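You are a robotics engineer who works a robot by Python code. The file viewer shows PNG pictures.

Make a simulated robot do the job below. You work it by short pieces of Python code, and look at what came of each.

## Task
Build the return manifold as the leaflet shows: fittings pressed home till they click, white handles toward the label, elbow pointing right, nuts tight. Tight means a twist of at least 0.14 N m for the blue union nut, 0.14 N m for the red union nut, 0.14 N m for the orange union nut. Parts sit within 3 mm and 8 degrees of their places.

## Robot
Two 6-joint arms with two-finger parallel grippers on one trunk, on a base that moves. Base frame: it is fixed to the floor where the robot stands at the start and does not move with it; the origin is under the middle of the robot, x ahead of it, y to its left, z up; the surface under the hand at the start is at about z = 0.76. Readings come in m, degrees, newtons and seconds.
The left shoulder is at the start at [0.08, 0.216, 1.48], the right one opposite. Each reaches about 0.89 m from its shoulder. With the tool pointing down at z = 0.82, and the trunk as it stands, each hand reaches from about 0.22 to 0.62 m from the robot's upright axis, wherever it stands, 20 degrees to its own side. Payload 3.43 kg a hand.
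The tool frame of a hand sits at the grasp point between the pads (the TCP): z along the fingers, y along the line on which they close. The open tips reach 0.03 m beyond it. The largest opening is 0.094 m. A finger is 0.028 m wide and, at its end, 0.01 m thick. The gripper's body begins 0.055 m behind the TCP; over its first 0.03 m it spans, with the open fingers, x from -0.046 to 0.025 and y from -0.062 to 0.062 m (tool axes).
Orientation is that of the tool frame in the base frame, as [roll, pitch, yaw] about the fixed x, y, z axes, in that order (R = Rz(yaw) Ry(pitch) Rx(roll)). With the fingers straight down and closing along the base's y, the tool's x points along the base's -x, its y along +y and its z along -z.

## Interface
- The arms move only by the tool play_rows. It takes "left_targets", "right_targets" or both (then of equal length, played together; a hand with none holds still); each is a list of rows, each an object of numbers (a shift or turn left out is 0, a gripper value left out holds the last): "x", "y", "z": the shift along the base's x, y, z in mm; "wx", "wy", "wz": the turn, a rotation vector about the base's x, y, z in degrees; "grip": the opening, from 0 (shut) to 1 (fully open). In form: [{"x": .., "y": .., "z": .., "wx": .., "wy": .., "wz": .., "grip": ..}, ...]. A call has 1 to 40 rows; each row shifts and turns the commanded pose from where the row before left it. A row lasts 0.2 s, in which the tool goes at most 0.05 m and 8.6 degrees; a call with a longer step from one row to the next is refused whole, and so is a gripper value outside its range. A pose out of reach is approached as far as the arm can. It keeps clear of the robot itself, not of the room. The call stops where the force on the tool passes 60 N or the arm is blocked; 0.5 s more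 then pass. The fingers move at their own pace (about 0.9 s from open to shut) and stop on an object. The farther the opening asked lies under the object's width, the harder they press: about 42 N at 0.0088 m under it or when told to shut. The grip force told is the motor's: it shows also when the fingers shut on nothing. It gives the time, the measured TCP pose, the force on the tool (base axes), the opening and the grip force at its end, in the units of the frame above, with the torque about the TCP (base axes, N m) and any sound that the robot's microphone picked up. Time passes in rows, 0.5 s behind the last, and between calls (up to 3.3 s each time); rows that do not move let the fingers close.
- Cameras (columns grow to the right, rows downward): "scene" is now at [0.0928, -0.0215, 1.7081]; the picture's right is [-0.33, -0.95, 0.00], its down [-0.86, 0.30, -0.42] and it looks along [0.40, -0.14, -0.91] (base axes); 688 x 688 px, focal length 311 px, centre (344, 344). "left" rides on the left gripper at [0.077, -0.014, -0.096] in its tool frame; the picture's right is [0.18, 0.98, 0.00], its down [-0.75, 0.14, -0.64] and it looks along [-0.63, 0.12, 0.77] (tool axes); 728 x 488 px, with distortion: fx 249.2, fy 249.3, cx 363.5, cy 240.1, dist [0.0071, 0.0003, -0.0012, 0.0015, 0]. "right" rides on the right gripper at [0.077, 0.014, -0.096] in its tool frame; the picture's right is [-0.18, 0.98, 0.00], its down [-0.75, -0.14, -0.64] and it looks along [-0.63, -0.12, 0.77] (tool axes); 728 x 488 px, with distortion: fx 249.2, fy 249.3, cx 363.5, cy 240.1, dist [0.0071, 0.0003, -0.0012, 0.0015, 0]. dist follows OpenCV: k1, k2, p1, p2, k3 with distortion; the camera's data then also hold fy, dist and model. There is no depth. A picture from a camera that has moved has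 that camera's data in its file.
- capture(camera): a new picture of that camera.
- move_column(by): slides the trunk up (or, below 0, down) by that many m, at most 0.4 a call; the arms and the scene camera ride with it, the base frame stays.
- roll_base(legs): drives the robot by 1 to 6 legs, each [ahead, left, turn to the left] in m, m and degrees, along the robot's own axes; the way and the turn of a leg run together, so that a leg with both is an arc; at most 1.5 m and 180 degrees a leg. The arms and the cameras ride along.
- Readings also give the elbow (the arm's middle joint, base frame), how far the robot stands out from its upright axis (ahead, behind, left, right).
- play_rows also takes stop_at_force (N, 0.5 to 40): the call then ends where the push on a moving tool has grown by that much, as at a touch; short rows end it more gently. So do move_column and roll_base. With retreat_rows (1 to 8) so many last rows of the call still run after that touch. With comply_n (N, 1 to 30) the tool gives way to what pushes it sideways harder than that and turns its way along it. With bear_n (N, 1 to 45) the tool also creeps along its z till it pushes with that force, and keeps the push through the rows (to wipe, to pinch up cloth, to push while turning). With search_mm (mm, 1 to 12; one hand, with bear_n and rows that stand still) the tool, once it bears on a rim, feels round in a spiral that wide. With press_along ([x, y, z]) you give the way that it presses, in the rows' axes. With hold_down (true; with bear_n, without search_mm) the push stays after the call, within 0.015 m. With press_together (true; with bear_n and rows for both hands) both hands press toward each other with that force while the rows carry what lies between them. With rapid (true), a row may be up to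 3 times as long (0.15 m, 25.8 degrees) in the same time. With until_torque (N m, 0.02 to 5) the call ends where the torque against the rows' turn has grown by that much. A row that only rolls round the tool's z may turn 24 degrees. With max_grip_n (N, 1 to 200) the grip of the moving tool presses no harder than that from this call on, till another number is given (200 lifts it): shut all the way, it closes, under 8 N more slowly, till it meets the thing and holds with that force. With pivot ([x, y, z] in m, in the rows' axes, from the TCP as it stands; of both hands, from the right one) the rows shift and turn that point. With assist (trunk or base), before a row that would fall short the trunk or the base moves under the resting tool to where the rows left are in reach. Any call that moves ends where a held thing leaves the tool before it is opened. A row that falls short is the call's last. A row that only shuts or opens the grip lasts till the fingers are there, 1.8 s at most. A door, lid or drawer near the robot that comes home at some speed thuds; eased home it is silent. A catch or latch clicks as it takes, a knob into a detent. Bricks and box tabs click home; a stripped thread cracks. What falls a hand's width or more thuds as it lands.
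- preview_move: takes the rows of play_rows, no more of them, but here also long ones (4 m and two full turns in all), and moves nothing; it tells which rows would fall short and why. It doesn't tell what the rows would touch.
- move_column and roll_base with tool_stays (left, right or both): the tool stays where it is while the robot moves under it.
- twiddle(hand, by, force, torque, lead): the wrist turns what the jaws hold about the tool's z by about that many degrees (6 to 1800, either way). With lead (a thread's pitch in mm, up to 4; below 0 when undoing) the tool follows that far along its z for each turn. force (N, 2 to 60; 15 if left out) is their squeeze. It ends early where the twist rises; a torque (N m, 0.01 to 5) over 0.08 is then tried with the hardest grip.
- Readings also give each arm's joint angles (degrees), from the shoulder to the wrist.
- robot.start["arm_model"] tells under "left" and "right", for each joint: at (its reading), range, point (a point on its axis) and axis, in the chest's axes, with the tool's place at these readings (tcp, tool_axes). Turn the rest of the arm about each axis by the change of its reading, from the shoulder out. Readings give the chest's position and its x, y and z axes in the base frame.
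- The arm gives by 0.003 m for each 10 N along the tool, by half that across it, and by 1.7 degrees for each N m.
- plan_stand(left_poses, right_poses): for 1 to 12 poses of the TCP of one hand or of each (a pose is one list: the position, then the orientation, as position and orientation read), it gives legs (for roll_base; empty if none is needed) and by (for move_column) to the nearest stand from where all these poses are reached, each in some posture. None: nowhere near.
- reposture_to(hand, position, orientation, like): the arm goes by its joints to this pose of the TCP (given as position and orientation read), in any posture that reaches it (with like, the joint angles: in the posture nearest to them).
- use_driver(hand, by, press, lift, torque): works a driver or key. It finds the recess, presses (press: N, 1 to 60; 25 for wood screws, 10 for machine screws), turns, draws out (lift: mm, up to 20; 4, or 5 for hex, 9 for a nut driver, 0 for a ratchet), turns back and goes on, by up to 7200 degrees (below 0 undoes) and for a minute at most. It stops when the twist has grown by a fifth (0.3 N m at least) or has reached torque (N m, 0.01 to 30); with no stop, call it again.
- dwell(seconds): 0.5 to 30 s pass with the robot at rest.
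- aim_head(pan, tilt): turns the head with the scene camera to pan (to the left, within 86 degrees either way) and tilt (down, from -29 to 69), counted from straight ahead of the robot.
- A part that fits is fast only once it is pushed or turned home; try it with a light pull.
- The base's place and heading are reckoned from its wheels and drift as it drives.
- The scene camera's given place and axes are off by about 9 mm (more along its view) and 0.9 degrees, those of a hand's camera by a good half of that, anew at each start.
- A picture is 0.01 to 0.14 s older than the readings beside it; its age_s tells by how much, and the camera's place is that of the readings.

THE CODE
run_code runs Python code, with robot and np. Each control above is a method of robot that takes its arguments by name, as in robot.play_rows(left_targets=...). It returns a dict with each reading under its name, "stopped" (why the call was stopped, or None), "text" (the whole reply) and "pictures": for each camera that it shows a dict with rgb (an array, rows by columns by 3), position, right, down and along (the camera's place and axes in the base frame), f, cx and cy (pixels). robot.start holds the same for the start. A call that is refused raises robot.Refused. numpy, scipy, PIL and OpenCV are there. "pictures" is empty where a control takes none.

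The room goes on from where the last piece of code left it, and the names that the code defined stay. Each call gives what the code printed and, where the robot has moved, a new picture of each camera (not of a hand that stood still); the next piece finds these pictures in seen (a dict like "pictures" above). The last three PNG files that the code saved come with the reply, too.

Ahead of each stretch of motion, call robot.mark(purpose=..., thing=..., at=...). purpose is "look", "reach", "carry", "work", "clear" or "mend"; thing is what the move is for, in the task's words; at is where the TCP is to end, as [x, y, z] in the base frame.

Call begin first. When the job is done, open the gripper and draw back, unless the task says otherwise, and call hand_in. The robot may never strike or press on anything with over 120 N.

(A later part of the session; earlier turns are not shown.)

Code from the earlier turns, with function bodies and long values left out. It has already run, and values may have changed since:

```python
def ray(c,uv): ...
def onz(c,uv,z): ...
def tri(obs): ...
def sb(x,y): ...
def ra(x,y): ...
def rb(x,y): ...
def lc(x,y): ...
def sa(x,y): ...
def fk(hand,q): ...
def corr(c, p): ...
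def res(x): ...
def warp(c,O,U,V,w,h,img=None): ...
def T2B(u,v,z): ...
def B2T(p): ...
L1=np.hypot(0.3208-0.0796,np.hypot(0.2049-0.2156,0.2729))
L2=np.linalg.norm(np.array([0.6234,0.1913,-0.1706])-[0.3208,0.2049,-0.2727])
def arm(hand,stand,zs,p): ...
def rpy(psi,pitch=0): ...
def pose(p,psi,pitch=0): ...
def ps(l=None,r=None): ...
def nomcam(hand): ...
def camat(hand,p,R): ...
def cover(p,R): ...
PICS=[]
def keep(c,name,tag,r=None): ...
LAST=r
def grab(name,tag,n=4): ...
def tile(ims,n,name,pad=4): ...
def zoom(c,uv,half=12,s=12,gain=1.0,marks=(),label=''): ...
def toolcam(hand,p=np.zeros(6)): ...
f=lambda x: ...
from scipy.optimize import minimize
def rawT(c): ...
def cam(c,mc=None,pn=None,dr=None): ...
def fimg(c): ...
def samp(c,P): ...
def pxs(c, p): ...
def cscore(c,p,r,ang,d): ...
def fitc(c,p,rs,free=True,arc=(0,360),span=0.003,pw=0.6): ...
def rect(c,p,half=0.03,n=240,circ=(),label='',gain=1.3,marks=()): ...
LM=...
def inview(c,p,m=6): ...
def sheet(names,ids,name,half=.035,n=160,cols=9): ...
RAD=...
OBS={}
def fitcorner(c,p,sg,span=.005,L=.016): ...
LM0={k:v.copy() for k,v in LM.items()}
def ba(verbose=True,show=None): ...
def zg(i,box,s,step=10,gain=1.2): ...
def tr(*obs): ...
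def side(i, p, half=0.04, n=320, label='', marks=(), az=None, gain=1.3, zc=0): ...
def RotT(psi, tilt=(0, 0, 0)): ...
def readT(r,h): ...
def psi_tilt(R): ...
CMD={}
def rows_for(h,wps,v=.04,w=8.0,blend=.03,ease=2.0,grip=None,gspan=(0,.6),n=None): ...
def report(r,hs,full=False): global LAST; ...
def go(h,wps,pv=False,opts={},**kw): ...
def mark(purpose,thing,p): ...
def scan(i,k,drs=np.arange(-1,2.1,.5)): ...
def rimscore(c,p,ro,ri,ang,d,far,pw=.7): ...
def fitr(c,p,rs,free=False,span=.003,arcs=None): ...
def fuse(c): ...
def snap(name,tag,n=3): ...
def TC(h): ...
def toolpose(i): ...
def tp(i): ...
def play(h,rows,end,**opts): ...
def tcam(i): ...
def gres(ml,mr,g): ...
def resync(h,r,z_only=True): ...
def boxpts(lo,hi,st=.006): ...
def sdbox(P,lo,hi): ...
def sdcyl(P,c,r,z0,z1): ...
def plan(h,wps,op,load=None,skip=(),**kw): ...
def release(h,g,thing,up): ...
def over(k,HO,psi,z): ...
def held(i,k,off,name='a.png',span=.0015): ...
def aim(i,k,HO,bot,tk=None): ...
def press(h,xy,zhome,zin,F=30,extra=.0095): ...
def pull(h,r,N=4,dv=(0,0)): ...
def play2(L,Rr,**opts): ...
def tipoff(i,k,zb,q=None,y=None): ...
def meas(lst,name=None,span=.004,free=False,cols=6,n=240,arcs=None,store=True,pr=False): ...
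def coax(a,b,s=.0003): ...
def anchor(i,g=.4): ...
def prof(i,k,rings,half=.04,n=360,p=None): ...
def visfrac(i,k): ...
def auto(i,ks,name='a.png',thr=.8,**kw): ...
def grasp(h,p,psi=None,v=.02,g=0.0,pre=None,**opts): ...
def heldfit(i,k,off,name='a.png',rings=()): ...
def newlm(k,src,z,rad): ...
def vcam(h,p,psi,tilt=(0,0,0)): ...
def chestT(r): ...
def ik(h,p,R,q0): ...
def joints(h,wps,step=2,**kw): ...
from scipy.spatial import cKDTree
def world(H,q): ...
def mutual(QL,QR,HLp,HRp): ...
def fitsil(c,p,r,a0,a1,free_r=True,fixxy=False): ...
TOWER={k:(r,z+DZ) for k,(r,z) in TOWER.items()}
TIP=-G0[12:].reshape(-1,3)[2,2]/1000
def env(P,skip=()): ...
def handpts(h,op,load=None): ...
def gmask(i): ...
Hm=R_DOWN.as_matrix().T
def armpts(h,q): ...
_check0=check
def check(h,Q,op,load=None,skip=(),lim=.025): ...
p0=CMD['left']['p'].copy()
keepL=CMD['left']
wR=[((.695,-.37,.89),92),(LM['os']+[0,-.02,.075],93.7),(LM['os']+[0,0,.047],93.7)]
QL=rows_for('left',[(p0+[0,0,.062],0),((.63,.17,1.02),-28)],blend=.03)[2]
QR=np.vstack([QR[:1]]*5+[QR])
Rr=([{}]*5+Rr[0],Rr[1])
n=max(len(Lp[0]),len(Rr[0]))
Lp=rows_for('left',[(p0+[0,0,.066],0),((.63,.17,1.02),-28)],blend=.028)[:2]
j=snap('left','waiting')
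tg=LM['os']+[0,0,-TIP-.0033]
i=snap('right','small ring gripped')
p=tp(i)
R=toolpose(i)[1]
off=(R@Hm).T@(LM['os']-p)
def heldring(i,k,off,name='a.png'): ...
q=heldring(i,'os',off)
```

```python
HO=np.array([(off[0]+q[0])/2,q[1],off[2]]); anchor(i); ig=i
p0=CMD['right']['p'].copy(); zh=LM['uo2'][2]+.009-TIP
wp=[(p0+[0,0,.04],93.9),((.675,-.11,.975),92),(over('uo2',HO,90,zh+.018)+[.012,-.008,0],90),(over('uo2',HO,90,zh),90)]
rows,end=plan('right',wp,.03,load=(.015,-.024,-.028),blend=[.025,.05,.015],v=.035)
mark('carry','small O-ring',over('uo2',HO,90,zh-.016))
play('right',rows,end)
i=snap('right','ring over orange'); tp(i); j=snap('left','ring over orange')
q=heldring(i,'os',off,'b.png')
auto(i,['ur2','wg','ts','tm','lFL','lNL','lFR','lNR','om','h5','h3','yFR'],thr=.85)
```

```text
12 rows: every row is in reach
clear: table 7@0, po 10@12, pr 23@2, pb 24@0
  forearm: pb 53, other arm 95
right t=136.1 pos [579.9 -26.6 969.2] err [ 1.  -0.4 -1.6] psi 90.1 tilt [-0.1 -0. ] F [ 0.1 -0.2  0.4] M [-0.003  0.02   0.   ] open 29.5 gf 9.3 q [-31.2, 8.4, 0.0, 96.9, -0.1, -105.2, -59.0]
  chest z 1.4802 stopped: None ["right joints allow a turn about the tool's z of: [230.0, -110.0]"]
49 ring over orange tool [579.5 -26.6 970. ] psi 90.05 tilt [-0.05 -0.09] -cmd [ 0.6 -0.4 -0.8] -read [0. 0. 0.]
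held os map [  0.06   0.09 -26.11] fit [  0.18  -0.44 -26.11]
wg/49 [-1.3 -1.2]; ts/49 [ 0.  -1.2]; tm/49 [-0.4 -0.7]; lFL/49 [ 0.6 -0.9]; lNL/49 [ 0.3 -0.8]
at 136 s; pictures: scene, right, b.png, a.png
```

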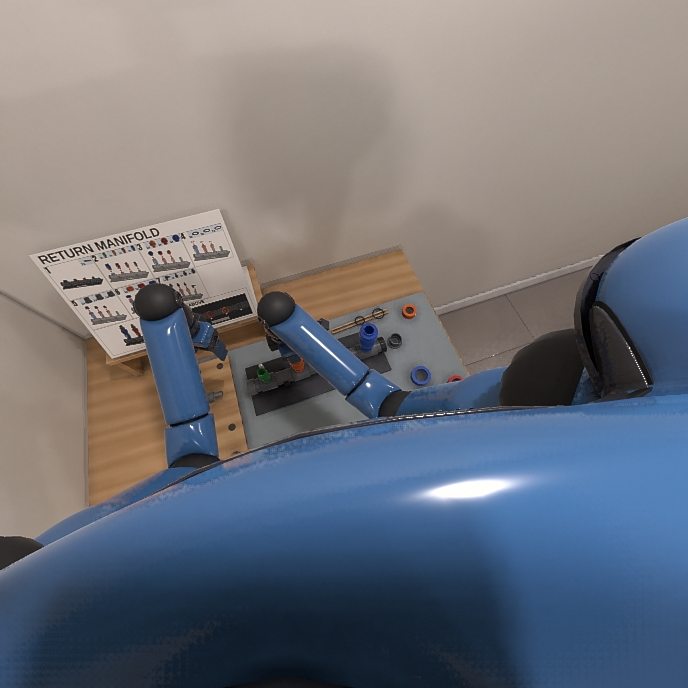

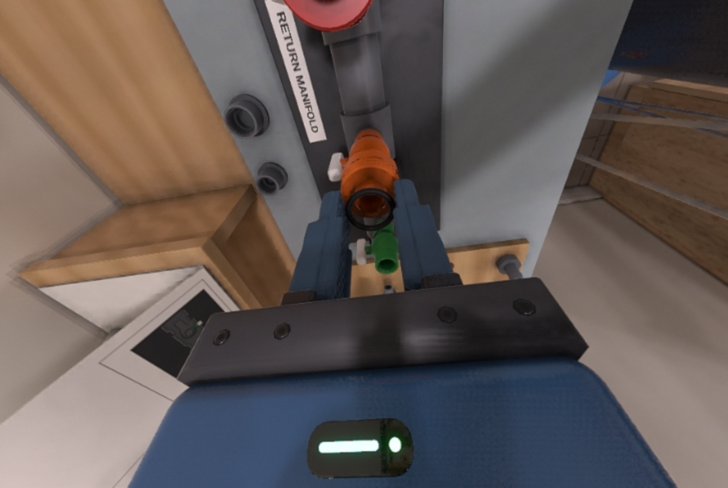

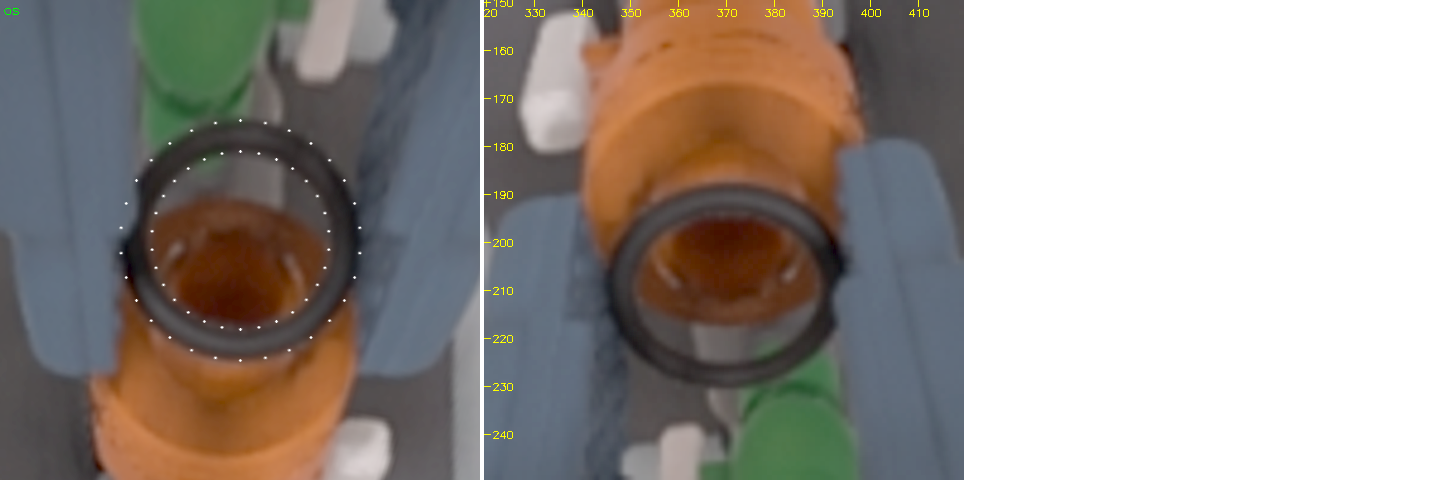

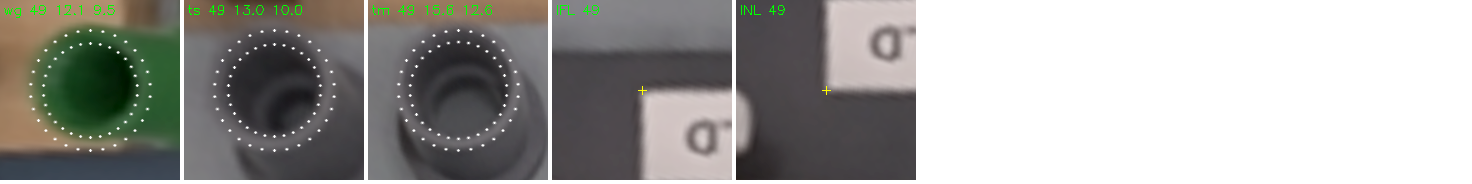

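```python
OBS[i,'wg']['sg']=.6
ba(False); p=tp(i); c=cam(i)
def fitarcs(c,p,r,arcs,free_r=False,span=.0015):
    p=np.array(p,float); k=pxs(c,p); ang=np.radians(np.concatenate([np.arange(a,b,2.) for a,b in arcs]))
    sc=lambda x: -np.mean(cscore(c,p+[x[0]/k,x[1]/k,0],r+(x[2]/k if free_r else 0),ang,.6/k)**.7)
    n=int(np.ceil(span*k/.5)); g=np.arange(-n,n+1)*.5; b=min((sc([a_,b_,0]),a_,b_) for a_ in g for b_ in g); x0=np.array([b[1],b[2],0])
    x=minimize(sc,x0,method='Nelder-Mead',options=dict(initial_simplex=np.vstack([x0,x0+.4*np.eye(3)]),xatol=.01,fatol=1e-6)).x
    return p+[x[0]/k,x[1]/k,0],r+(x[2]/k if free_r else 0)
face=LM['uo2']-[0,0,.007]
qf,rf=fitarcs(c,face,.0185,[(200,340),(55,125)],True); print('face',(qf-face)*1000,rf)
R=toolpose(i)[1]; ring=p+R@Hm@np.array([q[0],q[1],off[2]]); print('ring',ring*1000,'to face',(qf-ring)*1000,'to map',(face-ring)*1000)
cl=cam(j); PICS[j]['pn']=PICS[47]['pn']; cl=cam(j)
tile([rect(c,qf,.03,450,[(qf,rf)]),prof(cl,'uo2',[(9.6,0),(18.5,-7),(15,(ring[2]-LM['uo2'][2])*1000)],.04,450,LM['uo2']+[0,0,.0])],2,'a.png')
```

```text
49 ring over orange tool [579.5 -26.1 970.3] psi 90.05 tilt [-0.01 -0.08] -cmd [ 0.5  0.1 -0.5] -read [-0.1  0.5  0.4]
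face [ 0.1941 -0.3737  0.    ] 0.018519418977593273
ring [579.9456 -25.9135 944.2261] to face [ -0.3763  -0.7073 -18.1061] to map [ -0.5704  -0.3336 -18.1061]
at 136 s; pictures: a.png
```

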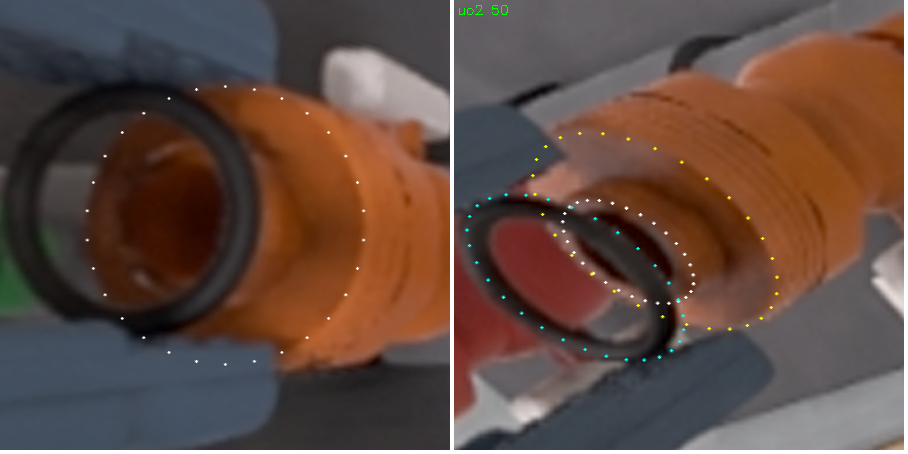

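```python
anchor(i)
d=((qf-ring)+(face-ring))/2; xy=p[:2]+d[:2]; zf=face[2]-TIP+.0002
r=go('right',[(np.r_[xy,zf+.010],90),(np.r_[xy,zf],90)],v=.004,blend=.002,ease=1,opts=dict(stop_at_force=3))
i=snap('right','ring on orange'); j=snap('left','ring on orange'); PICS[j]['pn']=PICS[47]['pn']; tp(i)
q=heldring(i,'os',off,None)
tile([zg(i,(320,150,420,250),4.5,gain=1.6),prof(j,'uo2',[(9.6,0),(18.5,-7),(15,-5.1)],.04,450)],2,'a.png')
```

```text
right t=137.8 pos [579.5 -27.4 956.3] err [ 0.5 -0.8  1.3] psi 90.1 tilt [ 0. -0.] F [-0.1  0.2  1.6] M [-0.005  0.03  -0.02 ] open 29.5 gf 9.5 q [-31.1, 8.1, 0.0, 94.8, -0.1, -102.9, -59.1]
  chest z 1.4802 stopped: stopped in row 5 (right hand): the force on the tool changed by as much as was asked; the commanded pose now lies on the row's line, as far along as the tool got ["right joints allow a turn about the tool's z of: [230.0, -110.0]", "stopped in row 5 (right hand): the force on the tool changed by as much as was asked; the commanded pose now lies on the row's line, as far along as the tool got"]
51 ring on orange tool [579.6 -27.2 957.1] psi 90.05 tilt [ 0.02 -0.05] -cmd [ 0.6 -0.6  2.1] -read [ 0.  0. -0.]
held os map [  0.06   0.09 -26.11] fit [  0.18  -0.42 -26.11]
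at 138 s; pictures: scene, right, a.png
```

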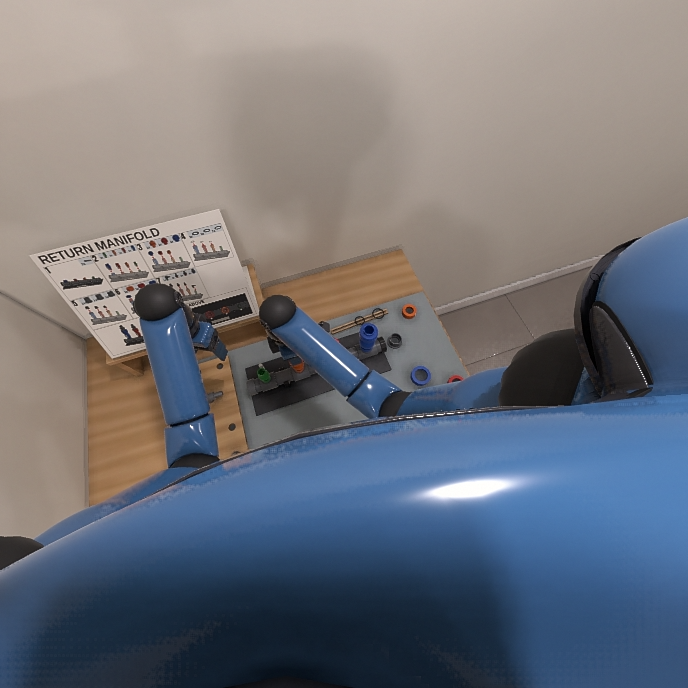

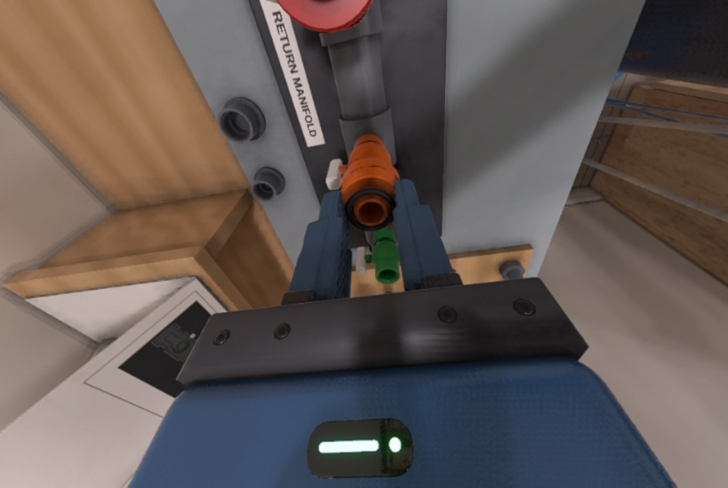

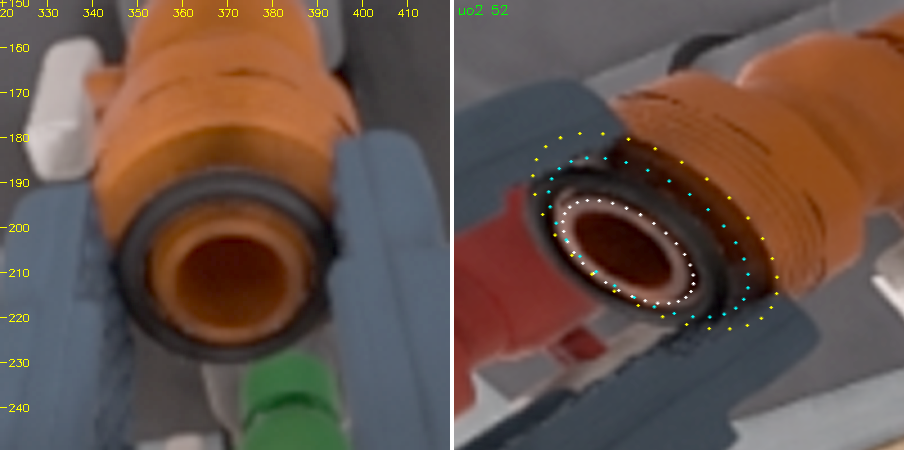

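```python
CMD['right']['p'][2]=.9560
release('right',.43,'small O-ring',CMD['right']['p']+[0,0,.03])
i=snap('right','ring released'); j=snap('left','ring released'); PICS[j]['pn']=PICS[47]['pn']
tile([zg(i,(320,150,420,250),4.5,gain=1.6),prof(j,'uo2',[(9.6,0),(18.5,-7),(15,-5.1)],.04,450)],2,'a.png')
```

```text
right t=138.3 pos [579.7 -27.3 956. ] err [ 0.7 -0.7  0. ] psi 90.1 tilt [ 0. -0.] F [ 0.1 -0.2  0.7] M [-0.011  0.008 -0.02 ] open 40.2 gf 0.1 q [-31.1, 8.2, 0.0, 94.7, -0.1, -102.8, -59.1]
  chest z 1.4801 stopped: None ["right joints allow a turn about the tool's z of: [230.0, -110.0]"]
at 138 s; pictures: scene, right, a.png
```

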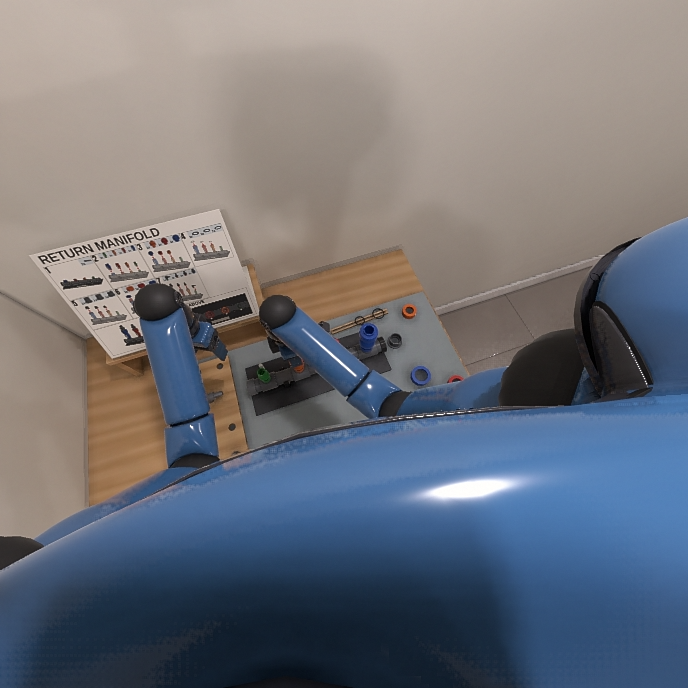

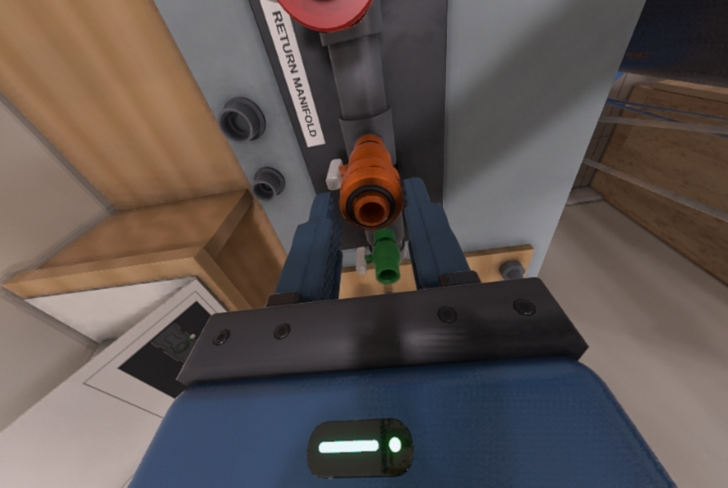

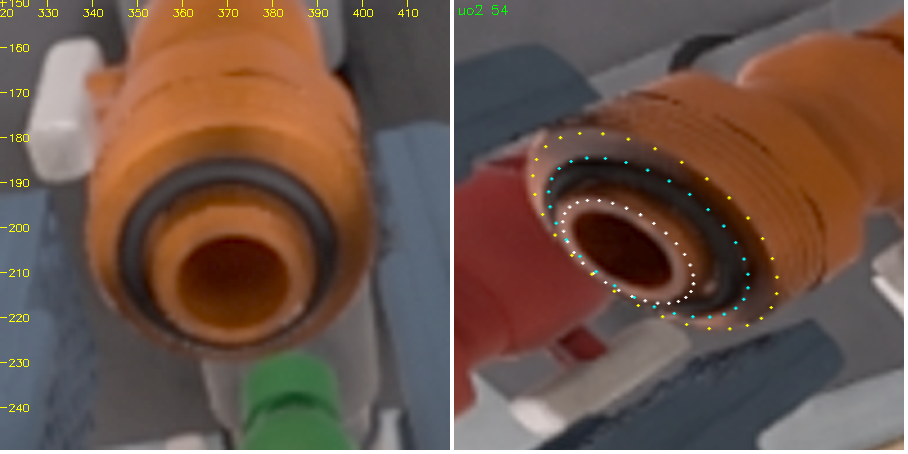

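```python
TIP=-.030
p0=CMD['right']['p'].copy()
wp=[(p0+[0,0,.032],90),((.69,-.14,.975),92),(LM['om']+[0,.015,.10],93.9),(LM['om']+[0,0,.047],93.9)]
rows,end=plan('right',wp,.05,blend=[.014,.05,.04],grip=.53,gspan=(.25,1))
mark('reach','middle O-ring',LM['om']+[0,0,.026])
play('right',rows,end)
i=snap('right','over middle ring'); tp(i)
auto(i,['om','ol','tl','lFR','lNR'],thr=.85)
```

```text
12 rows: every row is in reach
clear: po 4@0, pr 19@4, pb 21@12
  forearm: pb 65, other arm 94
right t=141.1 pos [ 698.7 -265.3  824.7] err [ 1.8  0.9 -0.1] psi 94.0 tilt [0.4  0.03] F [-0.4 -0.2  0.8] M [-0.008 -0.011  0.04 ] open 49.8 gf 0.0 q [3.7, 22.8, 0.0, 50.0, 0.3, -72.9, -97.8]
  chest z 1.4802 stopped: None ["right joints allow a turn about the tool's z of: [270.0, -70.0]"]
55 over middle ring tool [ 698.6 -265.6  824.9] psi 93.97 tilt [0.37 0.06] -cmd [1.7 0.5 0.1] -read [0. 0. 0.]
om/55 [ 1.1 -0.2]; ol/55 [1.3 0.3]
at 141 s; pictures: scene, right, a.png
```

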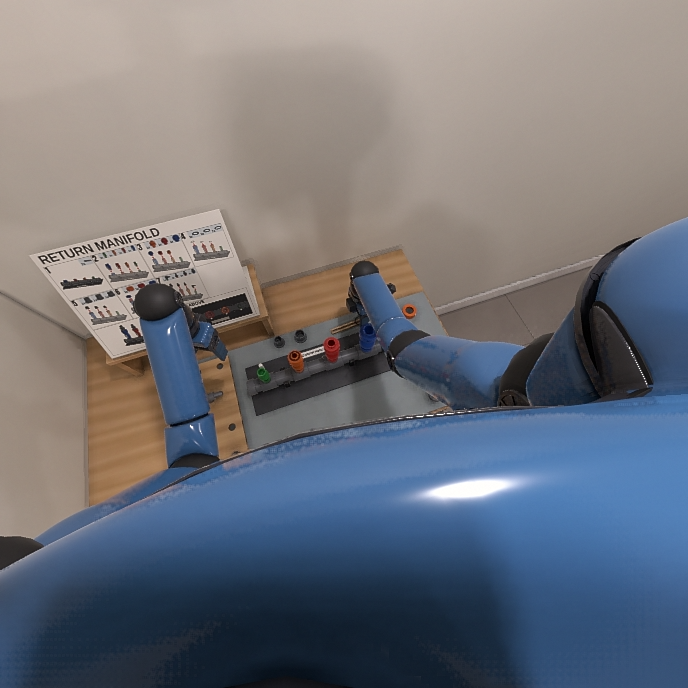

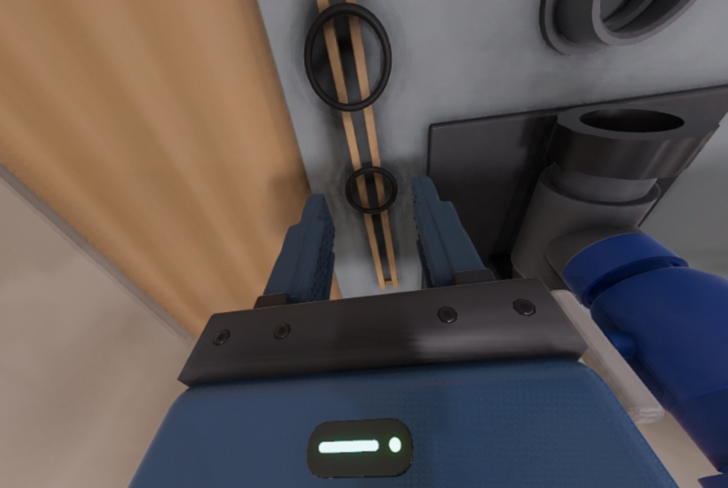

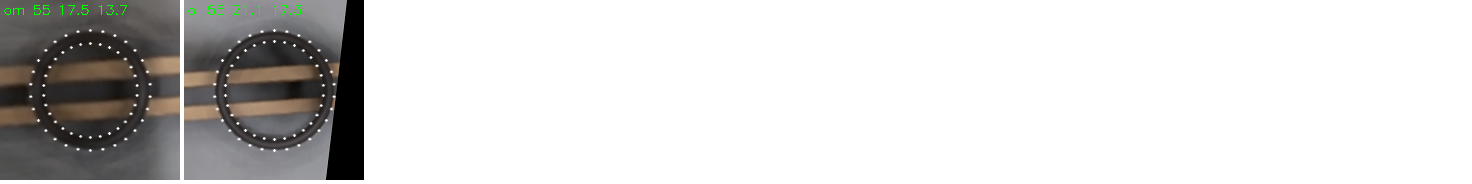

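```python
ba(False); tp(i); anchor(i)
tg=LM['om']+[0,0,.0256]
grasp('right',tg,psi=93.9,v=.012,max_grip_n=10)
i=snap('right','middle ring gripped')
auto(i,['ol'],None,thr=.7); ba(False); p=tp(i); R=toolpose(i)[1]; off=(R@Hm).T@(LM['om']-p)
q=heldring(i,'om',off,'c.png')
assert .033<LAST['right_opening']<.036 and abs(q[0]-off[0])<.001
HO=np.array([(off[0]+q[0])/2,q[1],off[2]]); anchor(i); ig=i
p0=CMD['right']['p'].copy(); zh=LM['ur2'][2]+.008-TIP
wp=[(p0+[0,0,.04],93.9),((.685,-.19,.985),92),(over('ur2',HO,90,zh+.018)+[.012,-.006,0],90),(over('ur2',HO,90,zh),90)]
rows,end=plan('right',wp,.035,load=(.0175,-.024,-.028),blend=[.025,.05,.015],v=.035)
```

```text
55 over middle ring tool [ 697.6 -265.8  825.2] psi 93.97 tilt [0.37 0.09] -cmd [0.7 0.3 0.4] -read [-1.  -0.2  0.3]
right t=143.7 pos [ 696.9 -266.6  804.5] err [-0.1 -0.4  1.2] psi 93.9 tilt [ 0.11 -0.19] F [ 0.4 -0.4  0.5] M [ 0.011 -0.008  0.01 ] open 34.6 gf 11.1 q [3.7, 25.2, 0.0, 41.7, 0.1, -66.7, -97.8]
  chest z 1.4802 stopped: None ["right joints allow a turn about the tool's z of: [270.0, -70.0]"]
ol/56 [-0.3 -0. ]
56 middle ring gripped tool [ 697.  -266.5  804.4] psi 93.91 tilt [ 0.15 -0.23] -cmd [-0.  -0.3  1.1] -read [0.2 0.  0. ]
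held om map [  0.24   0.11 -26.66] fit [  1.02  -0.64 -26.66]
12 rows: every row is in reach
clear: table 6@0, pr 8@12, pb 21@2
  forearm: pb 52, other arm 193
at 144 s; pictures: scene, right, c.png
```

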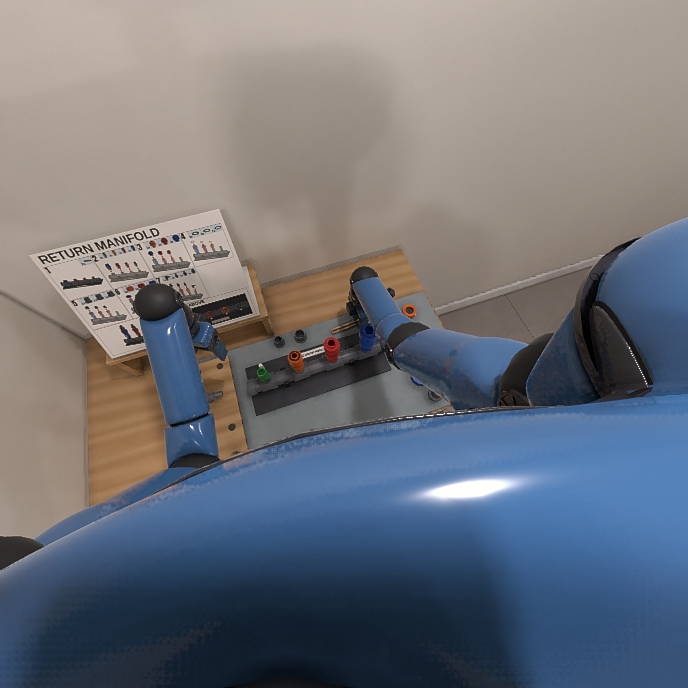

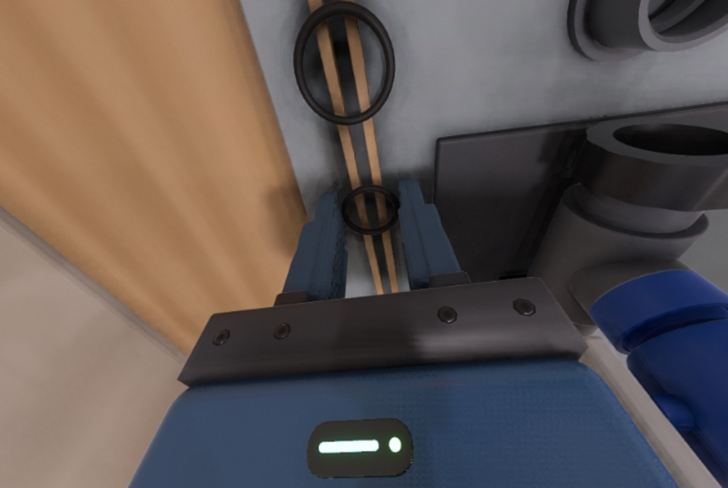

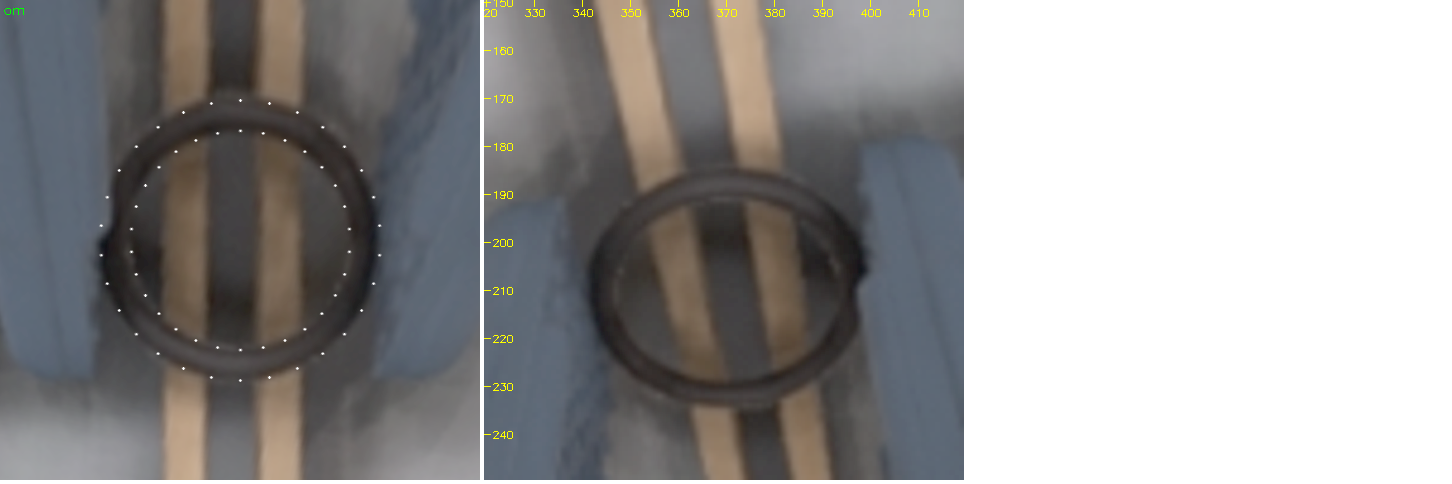

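```python
mark('carry','middle O-ring',over('ur2',HO,90,zh-.015))
play('right',rows,end)
i=snap('right','ring over red'); j=snap('left','ring over red'); PICS[j]['pn']=PICS[47]['pn']
q=heldring(i,'om',off,None)
auto(i,['ts','tm','lFL','lNL','lFR','lNR','uo2'],'b.png',thr=.9)
ba(False); p=tp(i); c=cam(i)
face=LM['ur2']-[0,0,.007]
qf,rf=fitarcs(c,face,.0211,[(200,340),(55,125)],True); print('face',(qf-face)*1000,rf)
R=toolpose(i)[1]; ring=p+R@Hm@np.array([q[0],q[1],off[2]]); print('ring',ring*1000,'to face',(qf-ring)*1000,'to map',(face-ring)*1000)
tile([rect(c,qf,.03,450,[(qf,rf)]),prof(j,'ur2',[(12.2,0),(21,-7),(17.5,(ring[2]-LM['ur2'][2])*1000)],.04,450)],2,'a.png')
```

```text
right t=146.5 pos [ 577.2 -130.5  975.2] err [-1.6  1.4 -1. ] psi 90.3 tilt [ 0.  -0.3] F [ 0.4 -0.6 -0.2] M [-0.021  0.007  0.01 ] open 34.6 gf 11.3 q [-16.9, 1.6, 0.0, 106.4, -0.2, -107.7, -73.4]
  chest z 1.4802 stopped: None ["right joints allow a turn about the tool's z of: [240.0, -90.0]"]
held om map [  0.24   0.11 -26.66] fit [  1.4   -0.37 -26.66]
tm/57 [ 0.8 -0.7]; lFR/57 [ 1.1 -0.6]; lNR/57 [ 0.6 -0.5]
57 ring over red tool [ 577.5 -131.7  975.7] psi 90.23 tilt [ 0.02 -0.28] -cmd [-1.4  0.2 -0.6] -read [-0.6  0.4 -0. ]
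face [ 0.2875 -1.0469  0.    ] 0.021038630562547858
ring [ 577.9534 -130.2649  949.0105] to face [  1.8489  -2.0388 -17.7592] to map [  1.5613  -0.9919 -17.7592]
at 147 s; pictures: scene, right, b.png, a.png
```

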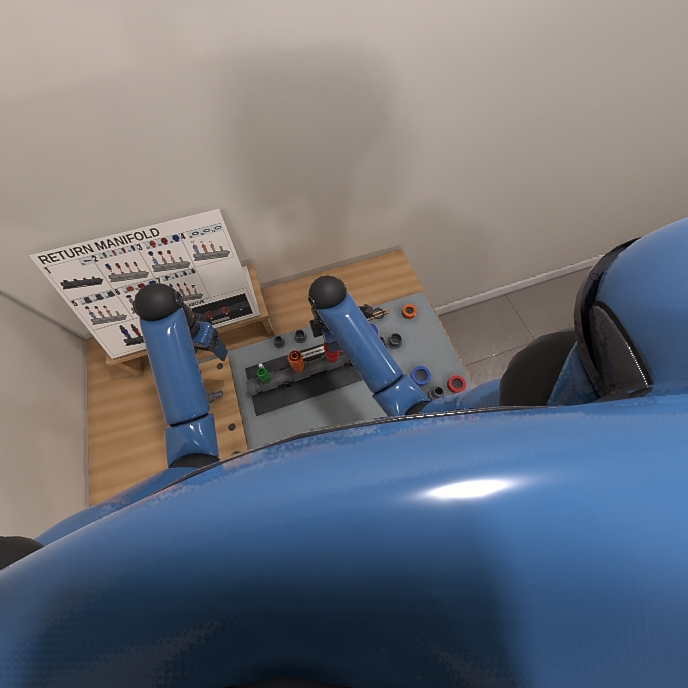

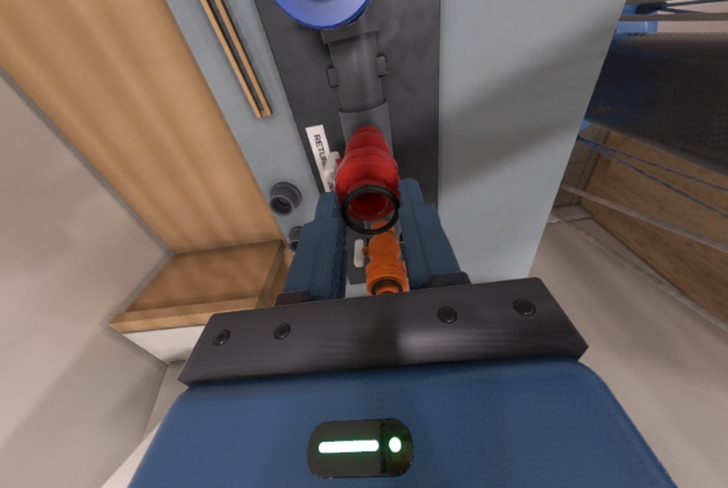

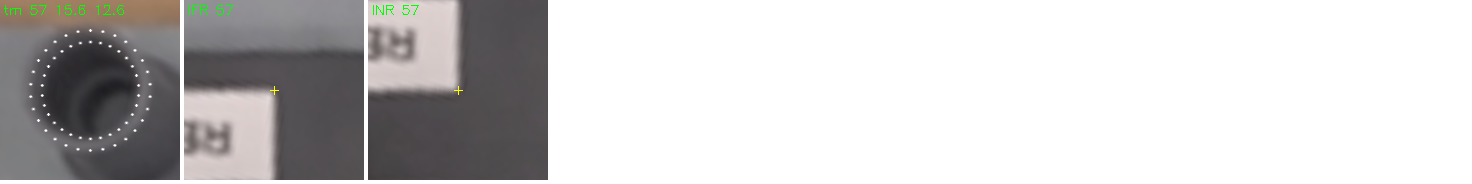

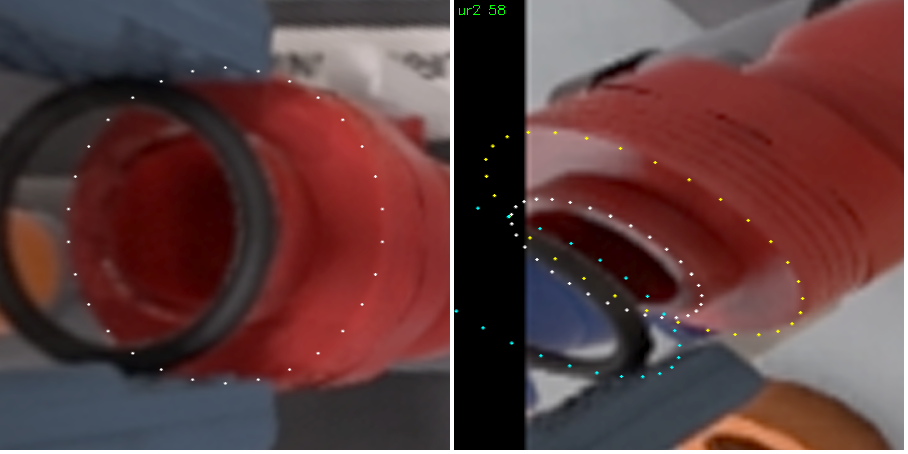

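```python
anchor(i,.5)
d=((qf-ring)*.65+(face-ring)*.35); xy=p[:2]+d[:2]; zf=face[2]-TIP+.0003
r=go('right',[(np.r_[xy,zf+.009],90),(np.r_[xy,zf],90)],v=.004,blend=.002,ease=1,opts=dict(stop_at_force=3))
i=snap('right','ring on red'); j=snap('left','ring on red'); PICS[j]['pn']=PICS[47]['pn']; tp(i)
q=heldring(i,'om',off,None)
tile([zg(i,(320,150,420,250),4.5,gain=1.6),prof(j,'ur2',[(12.2,0),(21,-7),(17.5,-5.1)],.04,450)],2,'a.png')
```

```text
right t=147.9 pos [ 579.3 -133.3  960.8] err [ 0.1  0.  -0.8] psi 90.3 tilt [ 0.1 -0.2] F [-0.2 -0.3  0.7] M [-0.008 -0.011  0.01 ] open 34.6 gf 10.6 q [-16.7, 1.4, 0.0, 104.1, -0.1, -105.3, -73.6]
  chest z 1.4802 stopped: None ["right joints allow a turn about the tool's z of: [240.0, -90.0]"]
59 ring on red tool [ 578.9 -133.4  962.1] psi 90.28 tilt [ 0.05 -0.2 ] -cmd [-0.3 -0.1  0.5] -read [0. 0. 0.]
held om map [  0.24   0.11 -26.66] fit [  1.35  -0.49 -26.66]
at 148 s; pictures: scene, right, a.png
```

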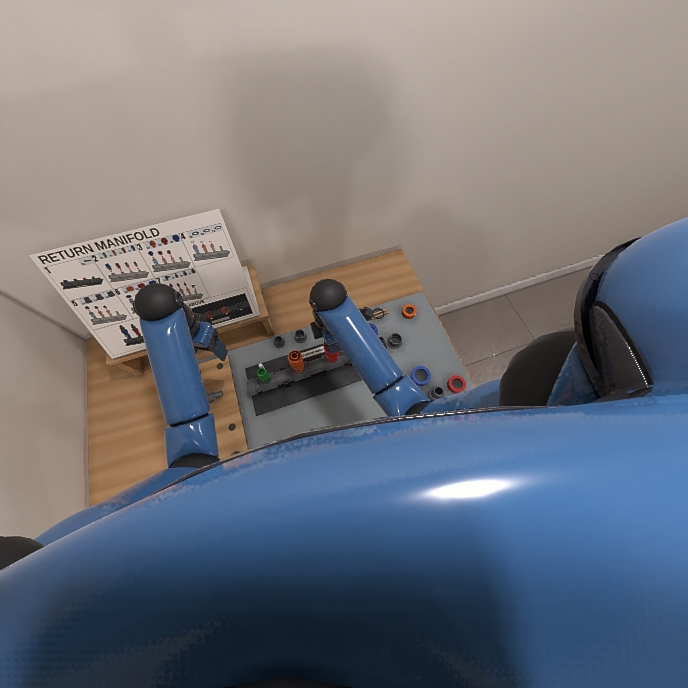

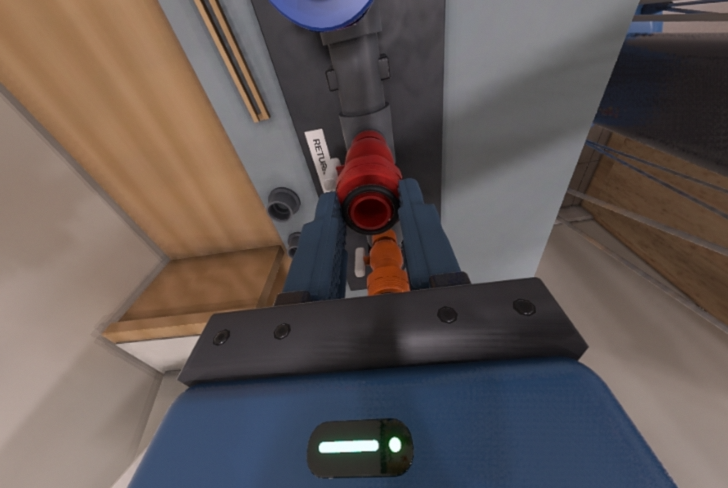

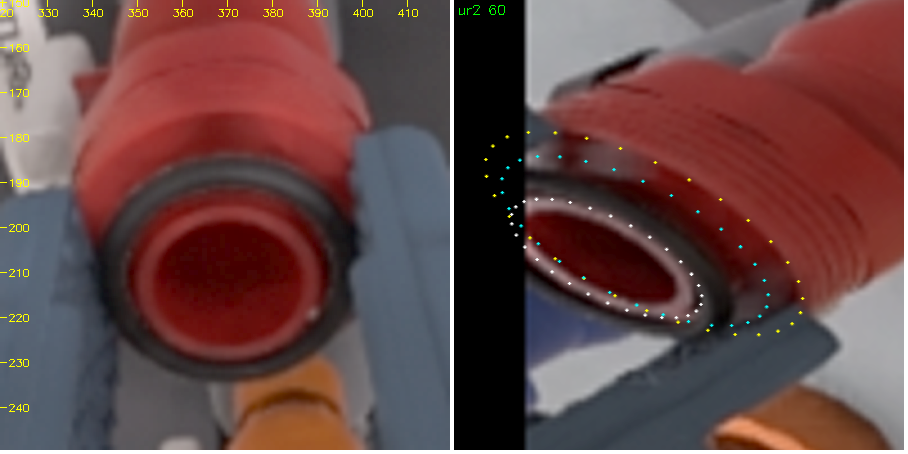

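```python
release('right',.49,'middle O-ring',CMD['right']['p']+[0,0,.03])
i=snap('right','ring released'); j=snap('left','ring released'); PICS[j]['pn']=PICS[47]['pn']
tile([zg(i,(320,150,420,250),4.5,gain=1.6),prof(j,'ur2',[(12.2,0),(21,-7),(17.5,-5.1)],.04,450)],2,'a.png')
p0=CMD['right']['p'].copy()
wp=[(p0+[0,0,.032],90),((.70,-.22,.985),92),(LM['ol']+[0,.012,.10],93.9),(LM['ol']+[0,0,.047],93.9)]
rows,end=plan('right',wp,.056,blend=[.014,.05,.04],grip=.6,gspan=(.25,1))
```

```text
right t=148.7 pos [ 579.5 -133.3  960.5] err [ 0.3  0.1 -1.1] psi 90.3 tilt [ 0.1 -0.2] F [-0.1 -0.8 -0.6] M [ 0.03   0.005 -0.01 ] open 46.3 gf 0.0 q [-16.7, 1.4, 0.0, 104.0, -0.1, -105.2, -73.7]
  chest z 1.4802 stopped: None ["right joints allow a turn about the tool's z of: [240.0, -90.0]"]
12 rows: every row is in reach
clear: pr 5@0
  forearm: pb 87, other arm 194
at 149 s; pictures: scene, right, a.png
```

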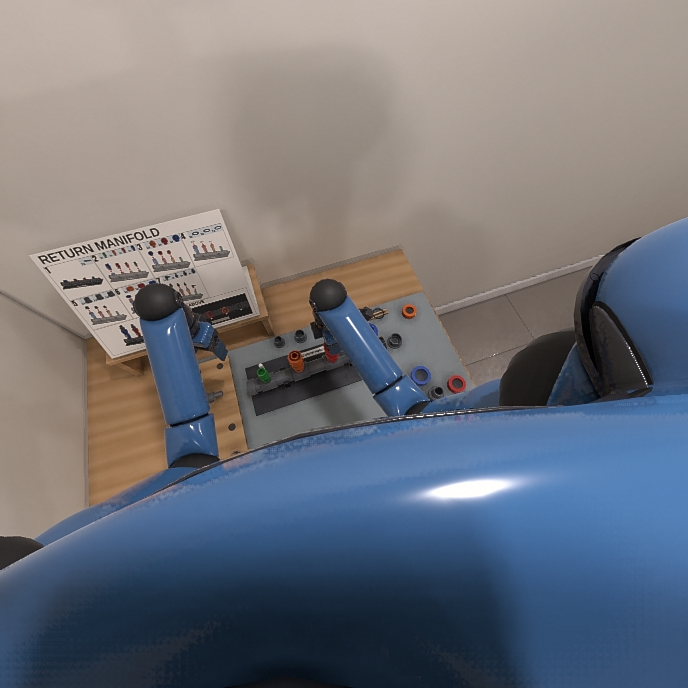

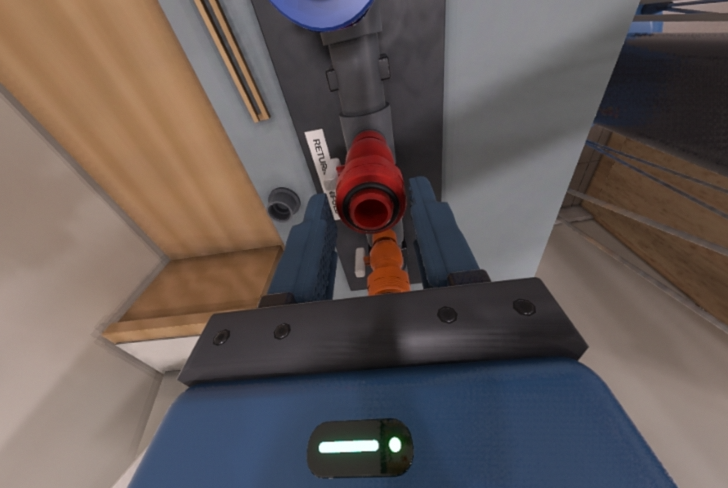

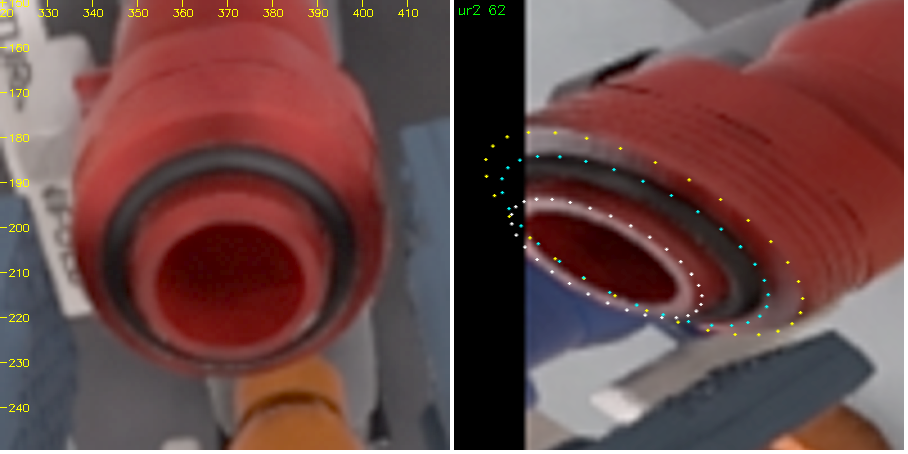

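```python
mark('reach','large O-ring',LM['ol']+[0,0,.026])
play('right',rows,end)
i=snap('right','over large ring'); tp(i)
auto(i,['ol','tl','no'],thr=.7)
```

```text
right t=151.5 pos [ 703.8 -334.7  823.6] err [ 2.4  1.2 -1.2] psi 94.1 tilt [ 0.21 -0.09] F [-0.   0.8 -0.4] M [ 0.008  0.011 -0.01 ] open 56.5 gf 0.0 q [12.0, 26.6, 0.0, 43.5, 0.3, -70.0, -106.2]
  chest z 1.4802 stopped: None ["right joints allow a turn about the tool's z of: [270.0, -60.0]"]
63 over large ring tool [ 703.7 -334.8  824.3] psi 94.02 tilt [ 0.26 -0.11] -cmd [ 2.2  1.1 -0.4] -read [ 0. -0.  0.]
ol/63 [0.7 1. ]; tl/63 [0.4 1.8]
at 151 s; pictures: scene, right, a.png
```

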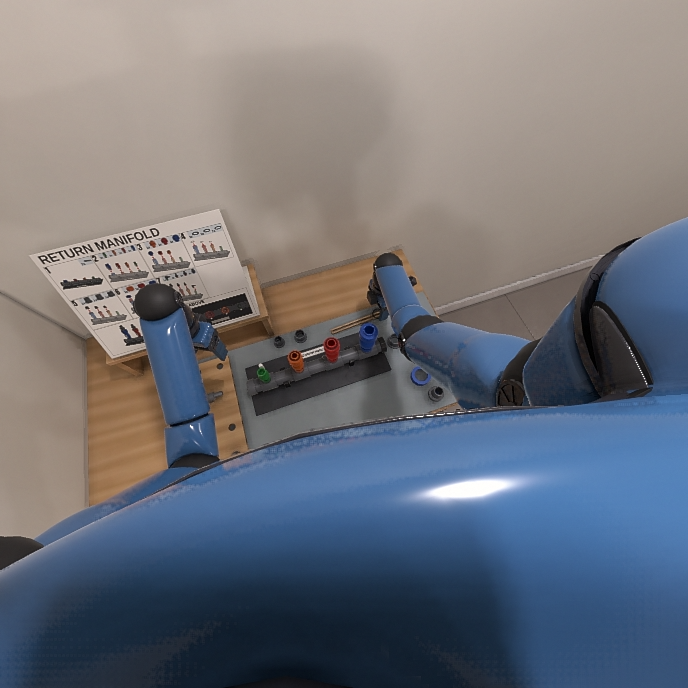

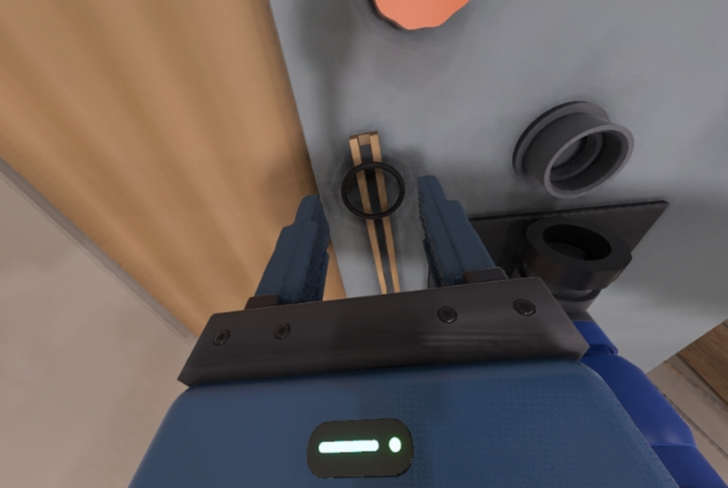

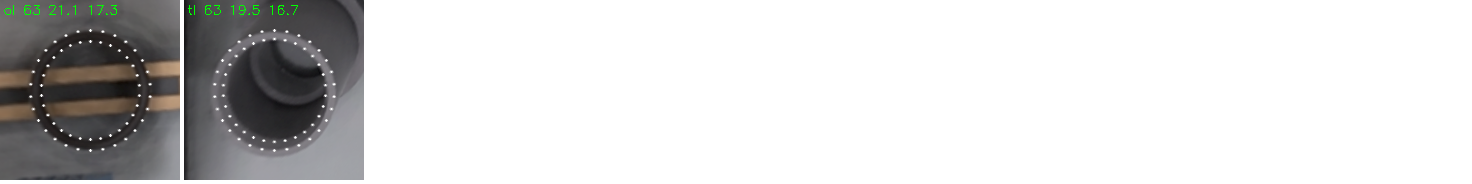

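```python
RAD['tl']=np.array([.0203,.0175])
meas([(63,'tl'),(36,'tl'),(37,'tl'),(26,'tl'),(49,'ts'),(49,'tm'),(17,'ts'),(10,'ts'),(10,'tm')],'b.png',free=True,store=False,span=.002,cols=5,n=280)
OBS[i,'tl']['sg']=1.0
ba(False); tp(i); anchor(i)
tg=LM['ol']+[0,0,.0256]
rows,end=plan('right',[(tg,93.9)],.056,v=.012,ease=1.5)
grasp('right',tg,psi=93.9,v=.012,max_grip_n=10)
i=snap('right','large ring gripped')
p=tp(i); R=toolpose(i)[1]; off=(R@Hm).T@(LM['ol']-p)
q=heldring(i,'ol',off,'c.png')
```

```text
63 over large ring tool [ 703.  -335.6  824.2] psi 94.04 tilt [ 0.23 -0.1 ] -cmd [ 1.6  0.3 -0.6] -read [-0.6 -0.8 -0.2]
4 rows: every row is in reach
clear: table 6@4
  forearm: pb 77, other arm 358
right t=154.2 pos [ 702.  -336.   803.1] err [ 0.5 -0.1 -0.3] psi 94.1 tilt [ 0.21 -0.09] F [-0.4 -0.3  0.2] M [ 0.011 -0.008  0.02 ] open 41.5 gf 10.2 q [12.0, 29.9, 0.0, 33.5, 0.3, -63.4, -106.2]
  chest z 1.4802 stopped: None ["right joints allow a turn about the tool's z of: [270.0, -60.0]"]
64 large ring gripped tool [ 701.1 -336.1  803.3] psi 94.00 tilt [ 0.24 -0.04] -cmd [-0.4 -0.2 -0.1] -read [ 0. -0.  0.]
held ol map [  0.12  -0.38 -25.54] fit [  0.01  -0.23 -25.54]
at 154 s; pictures: scene, right, b.png, c.png
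```

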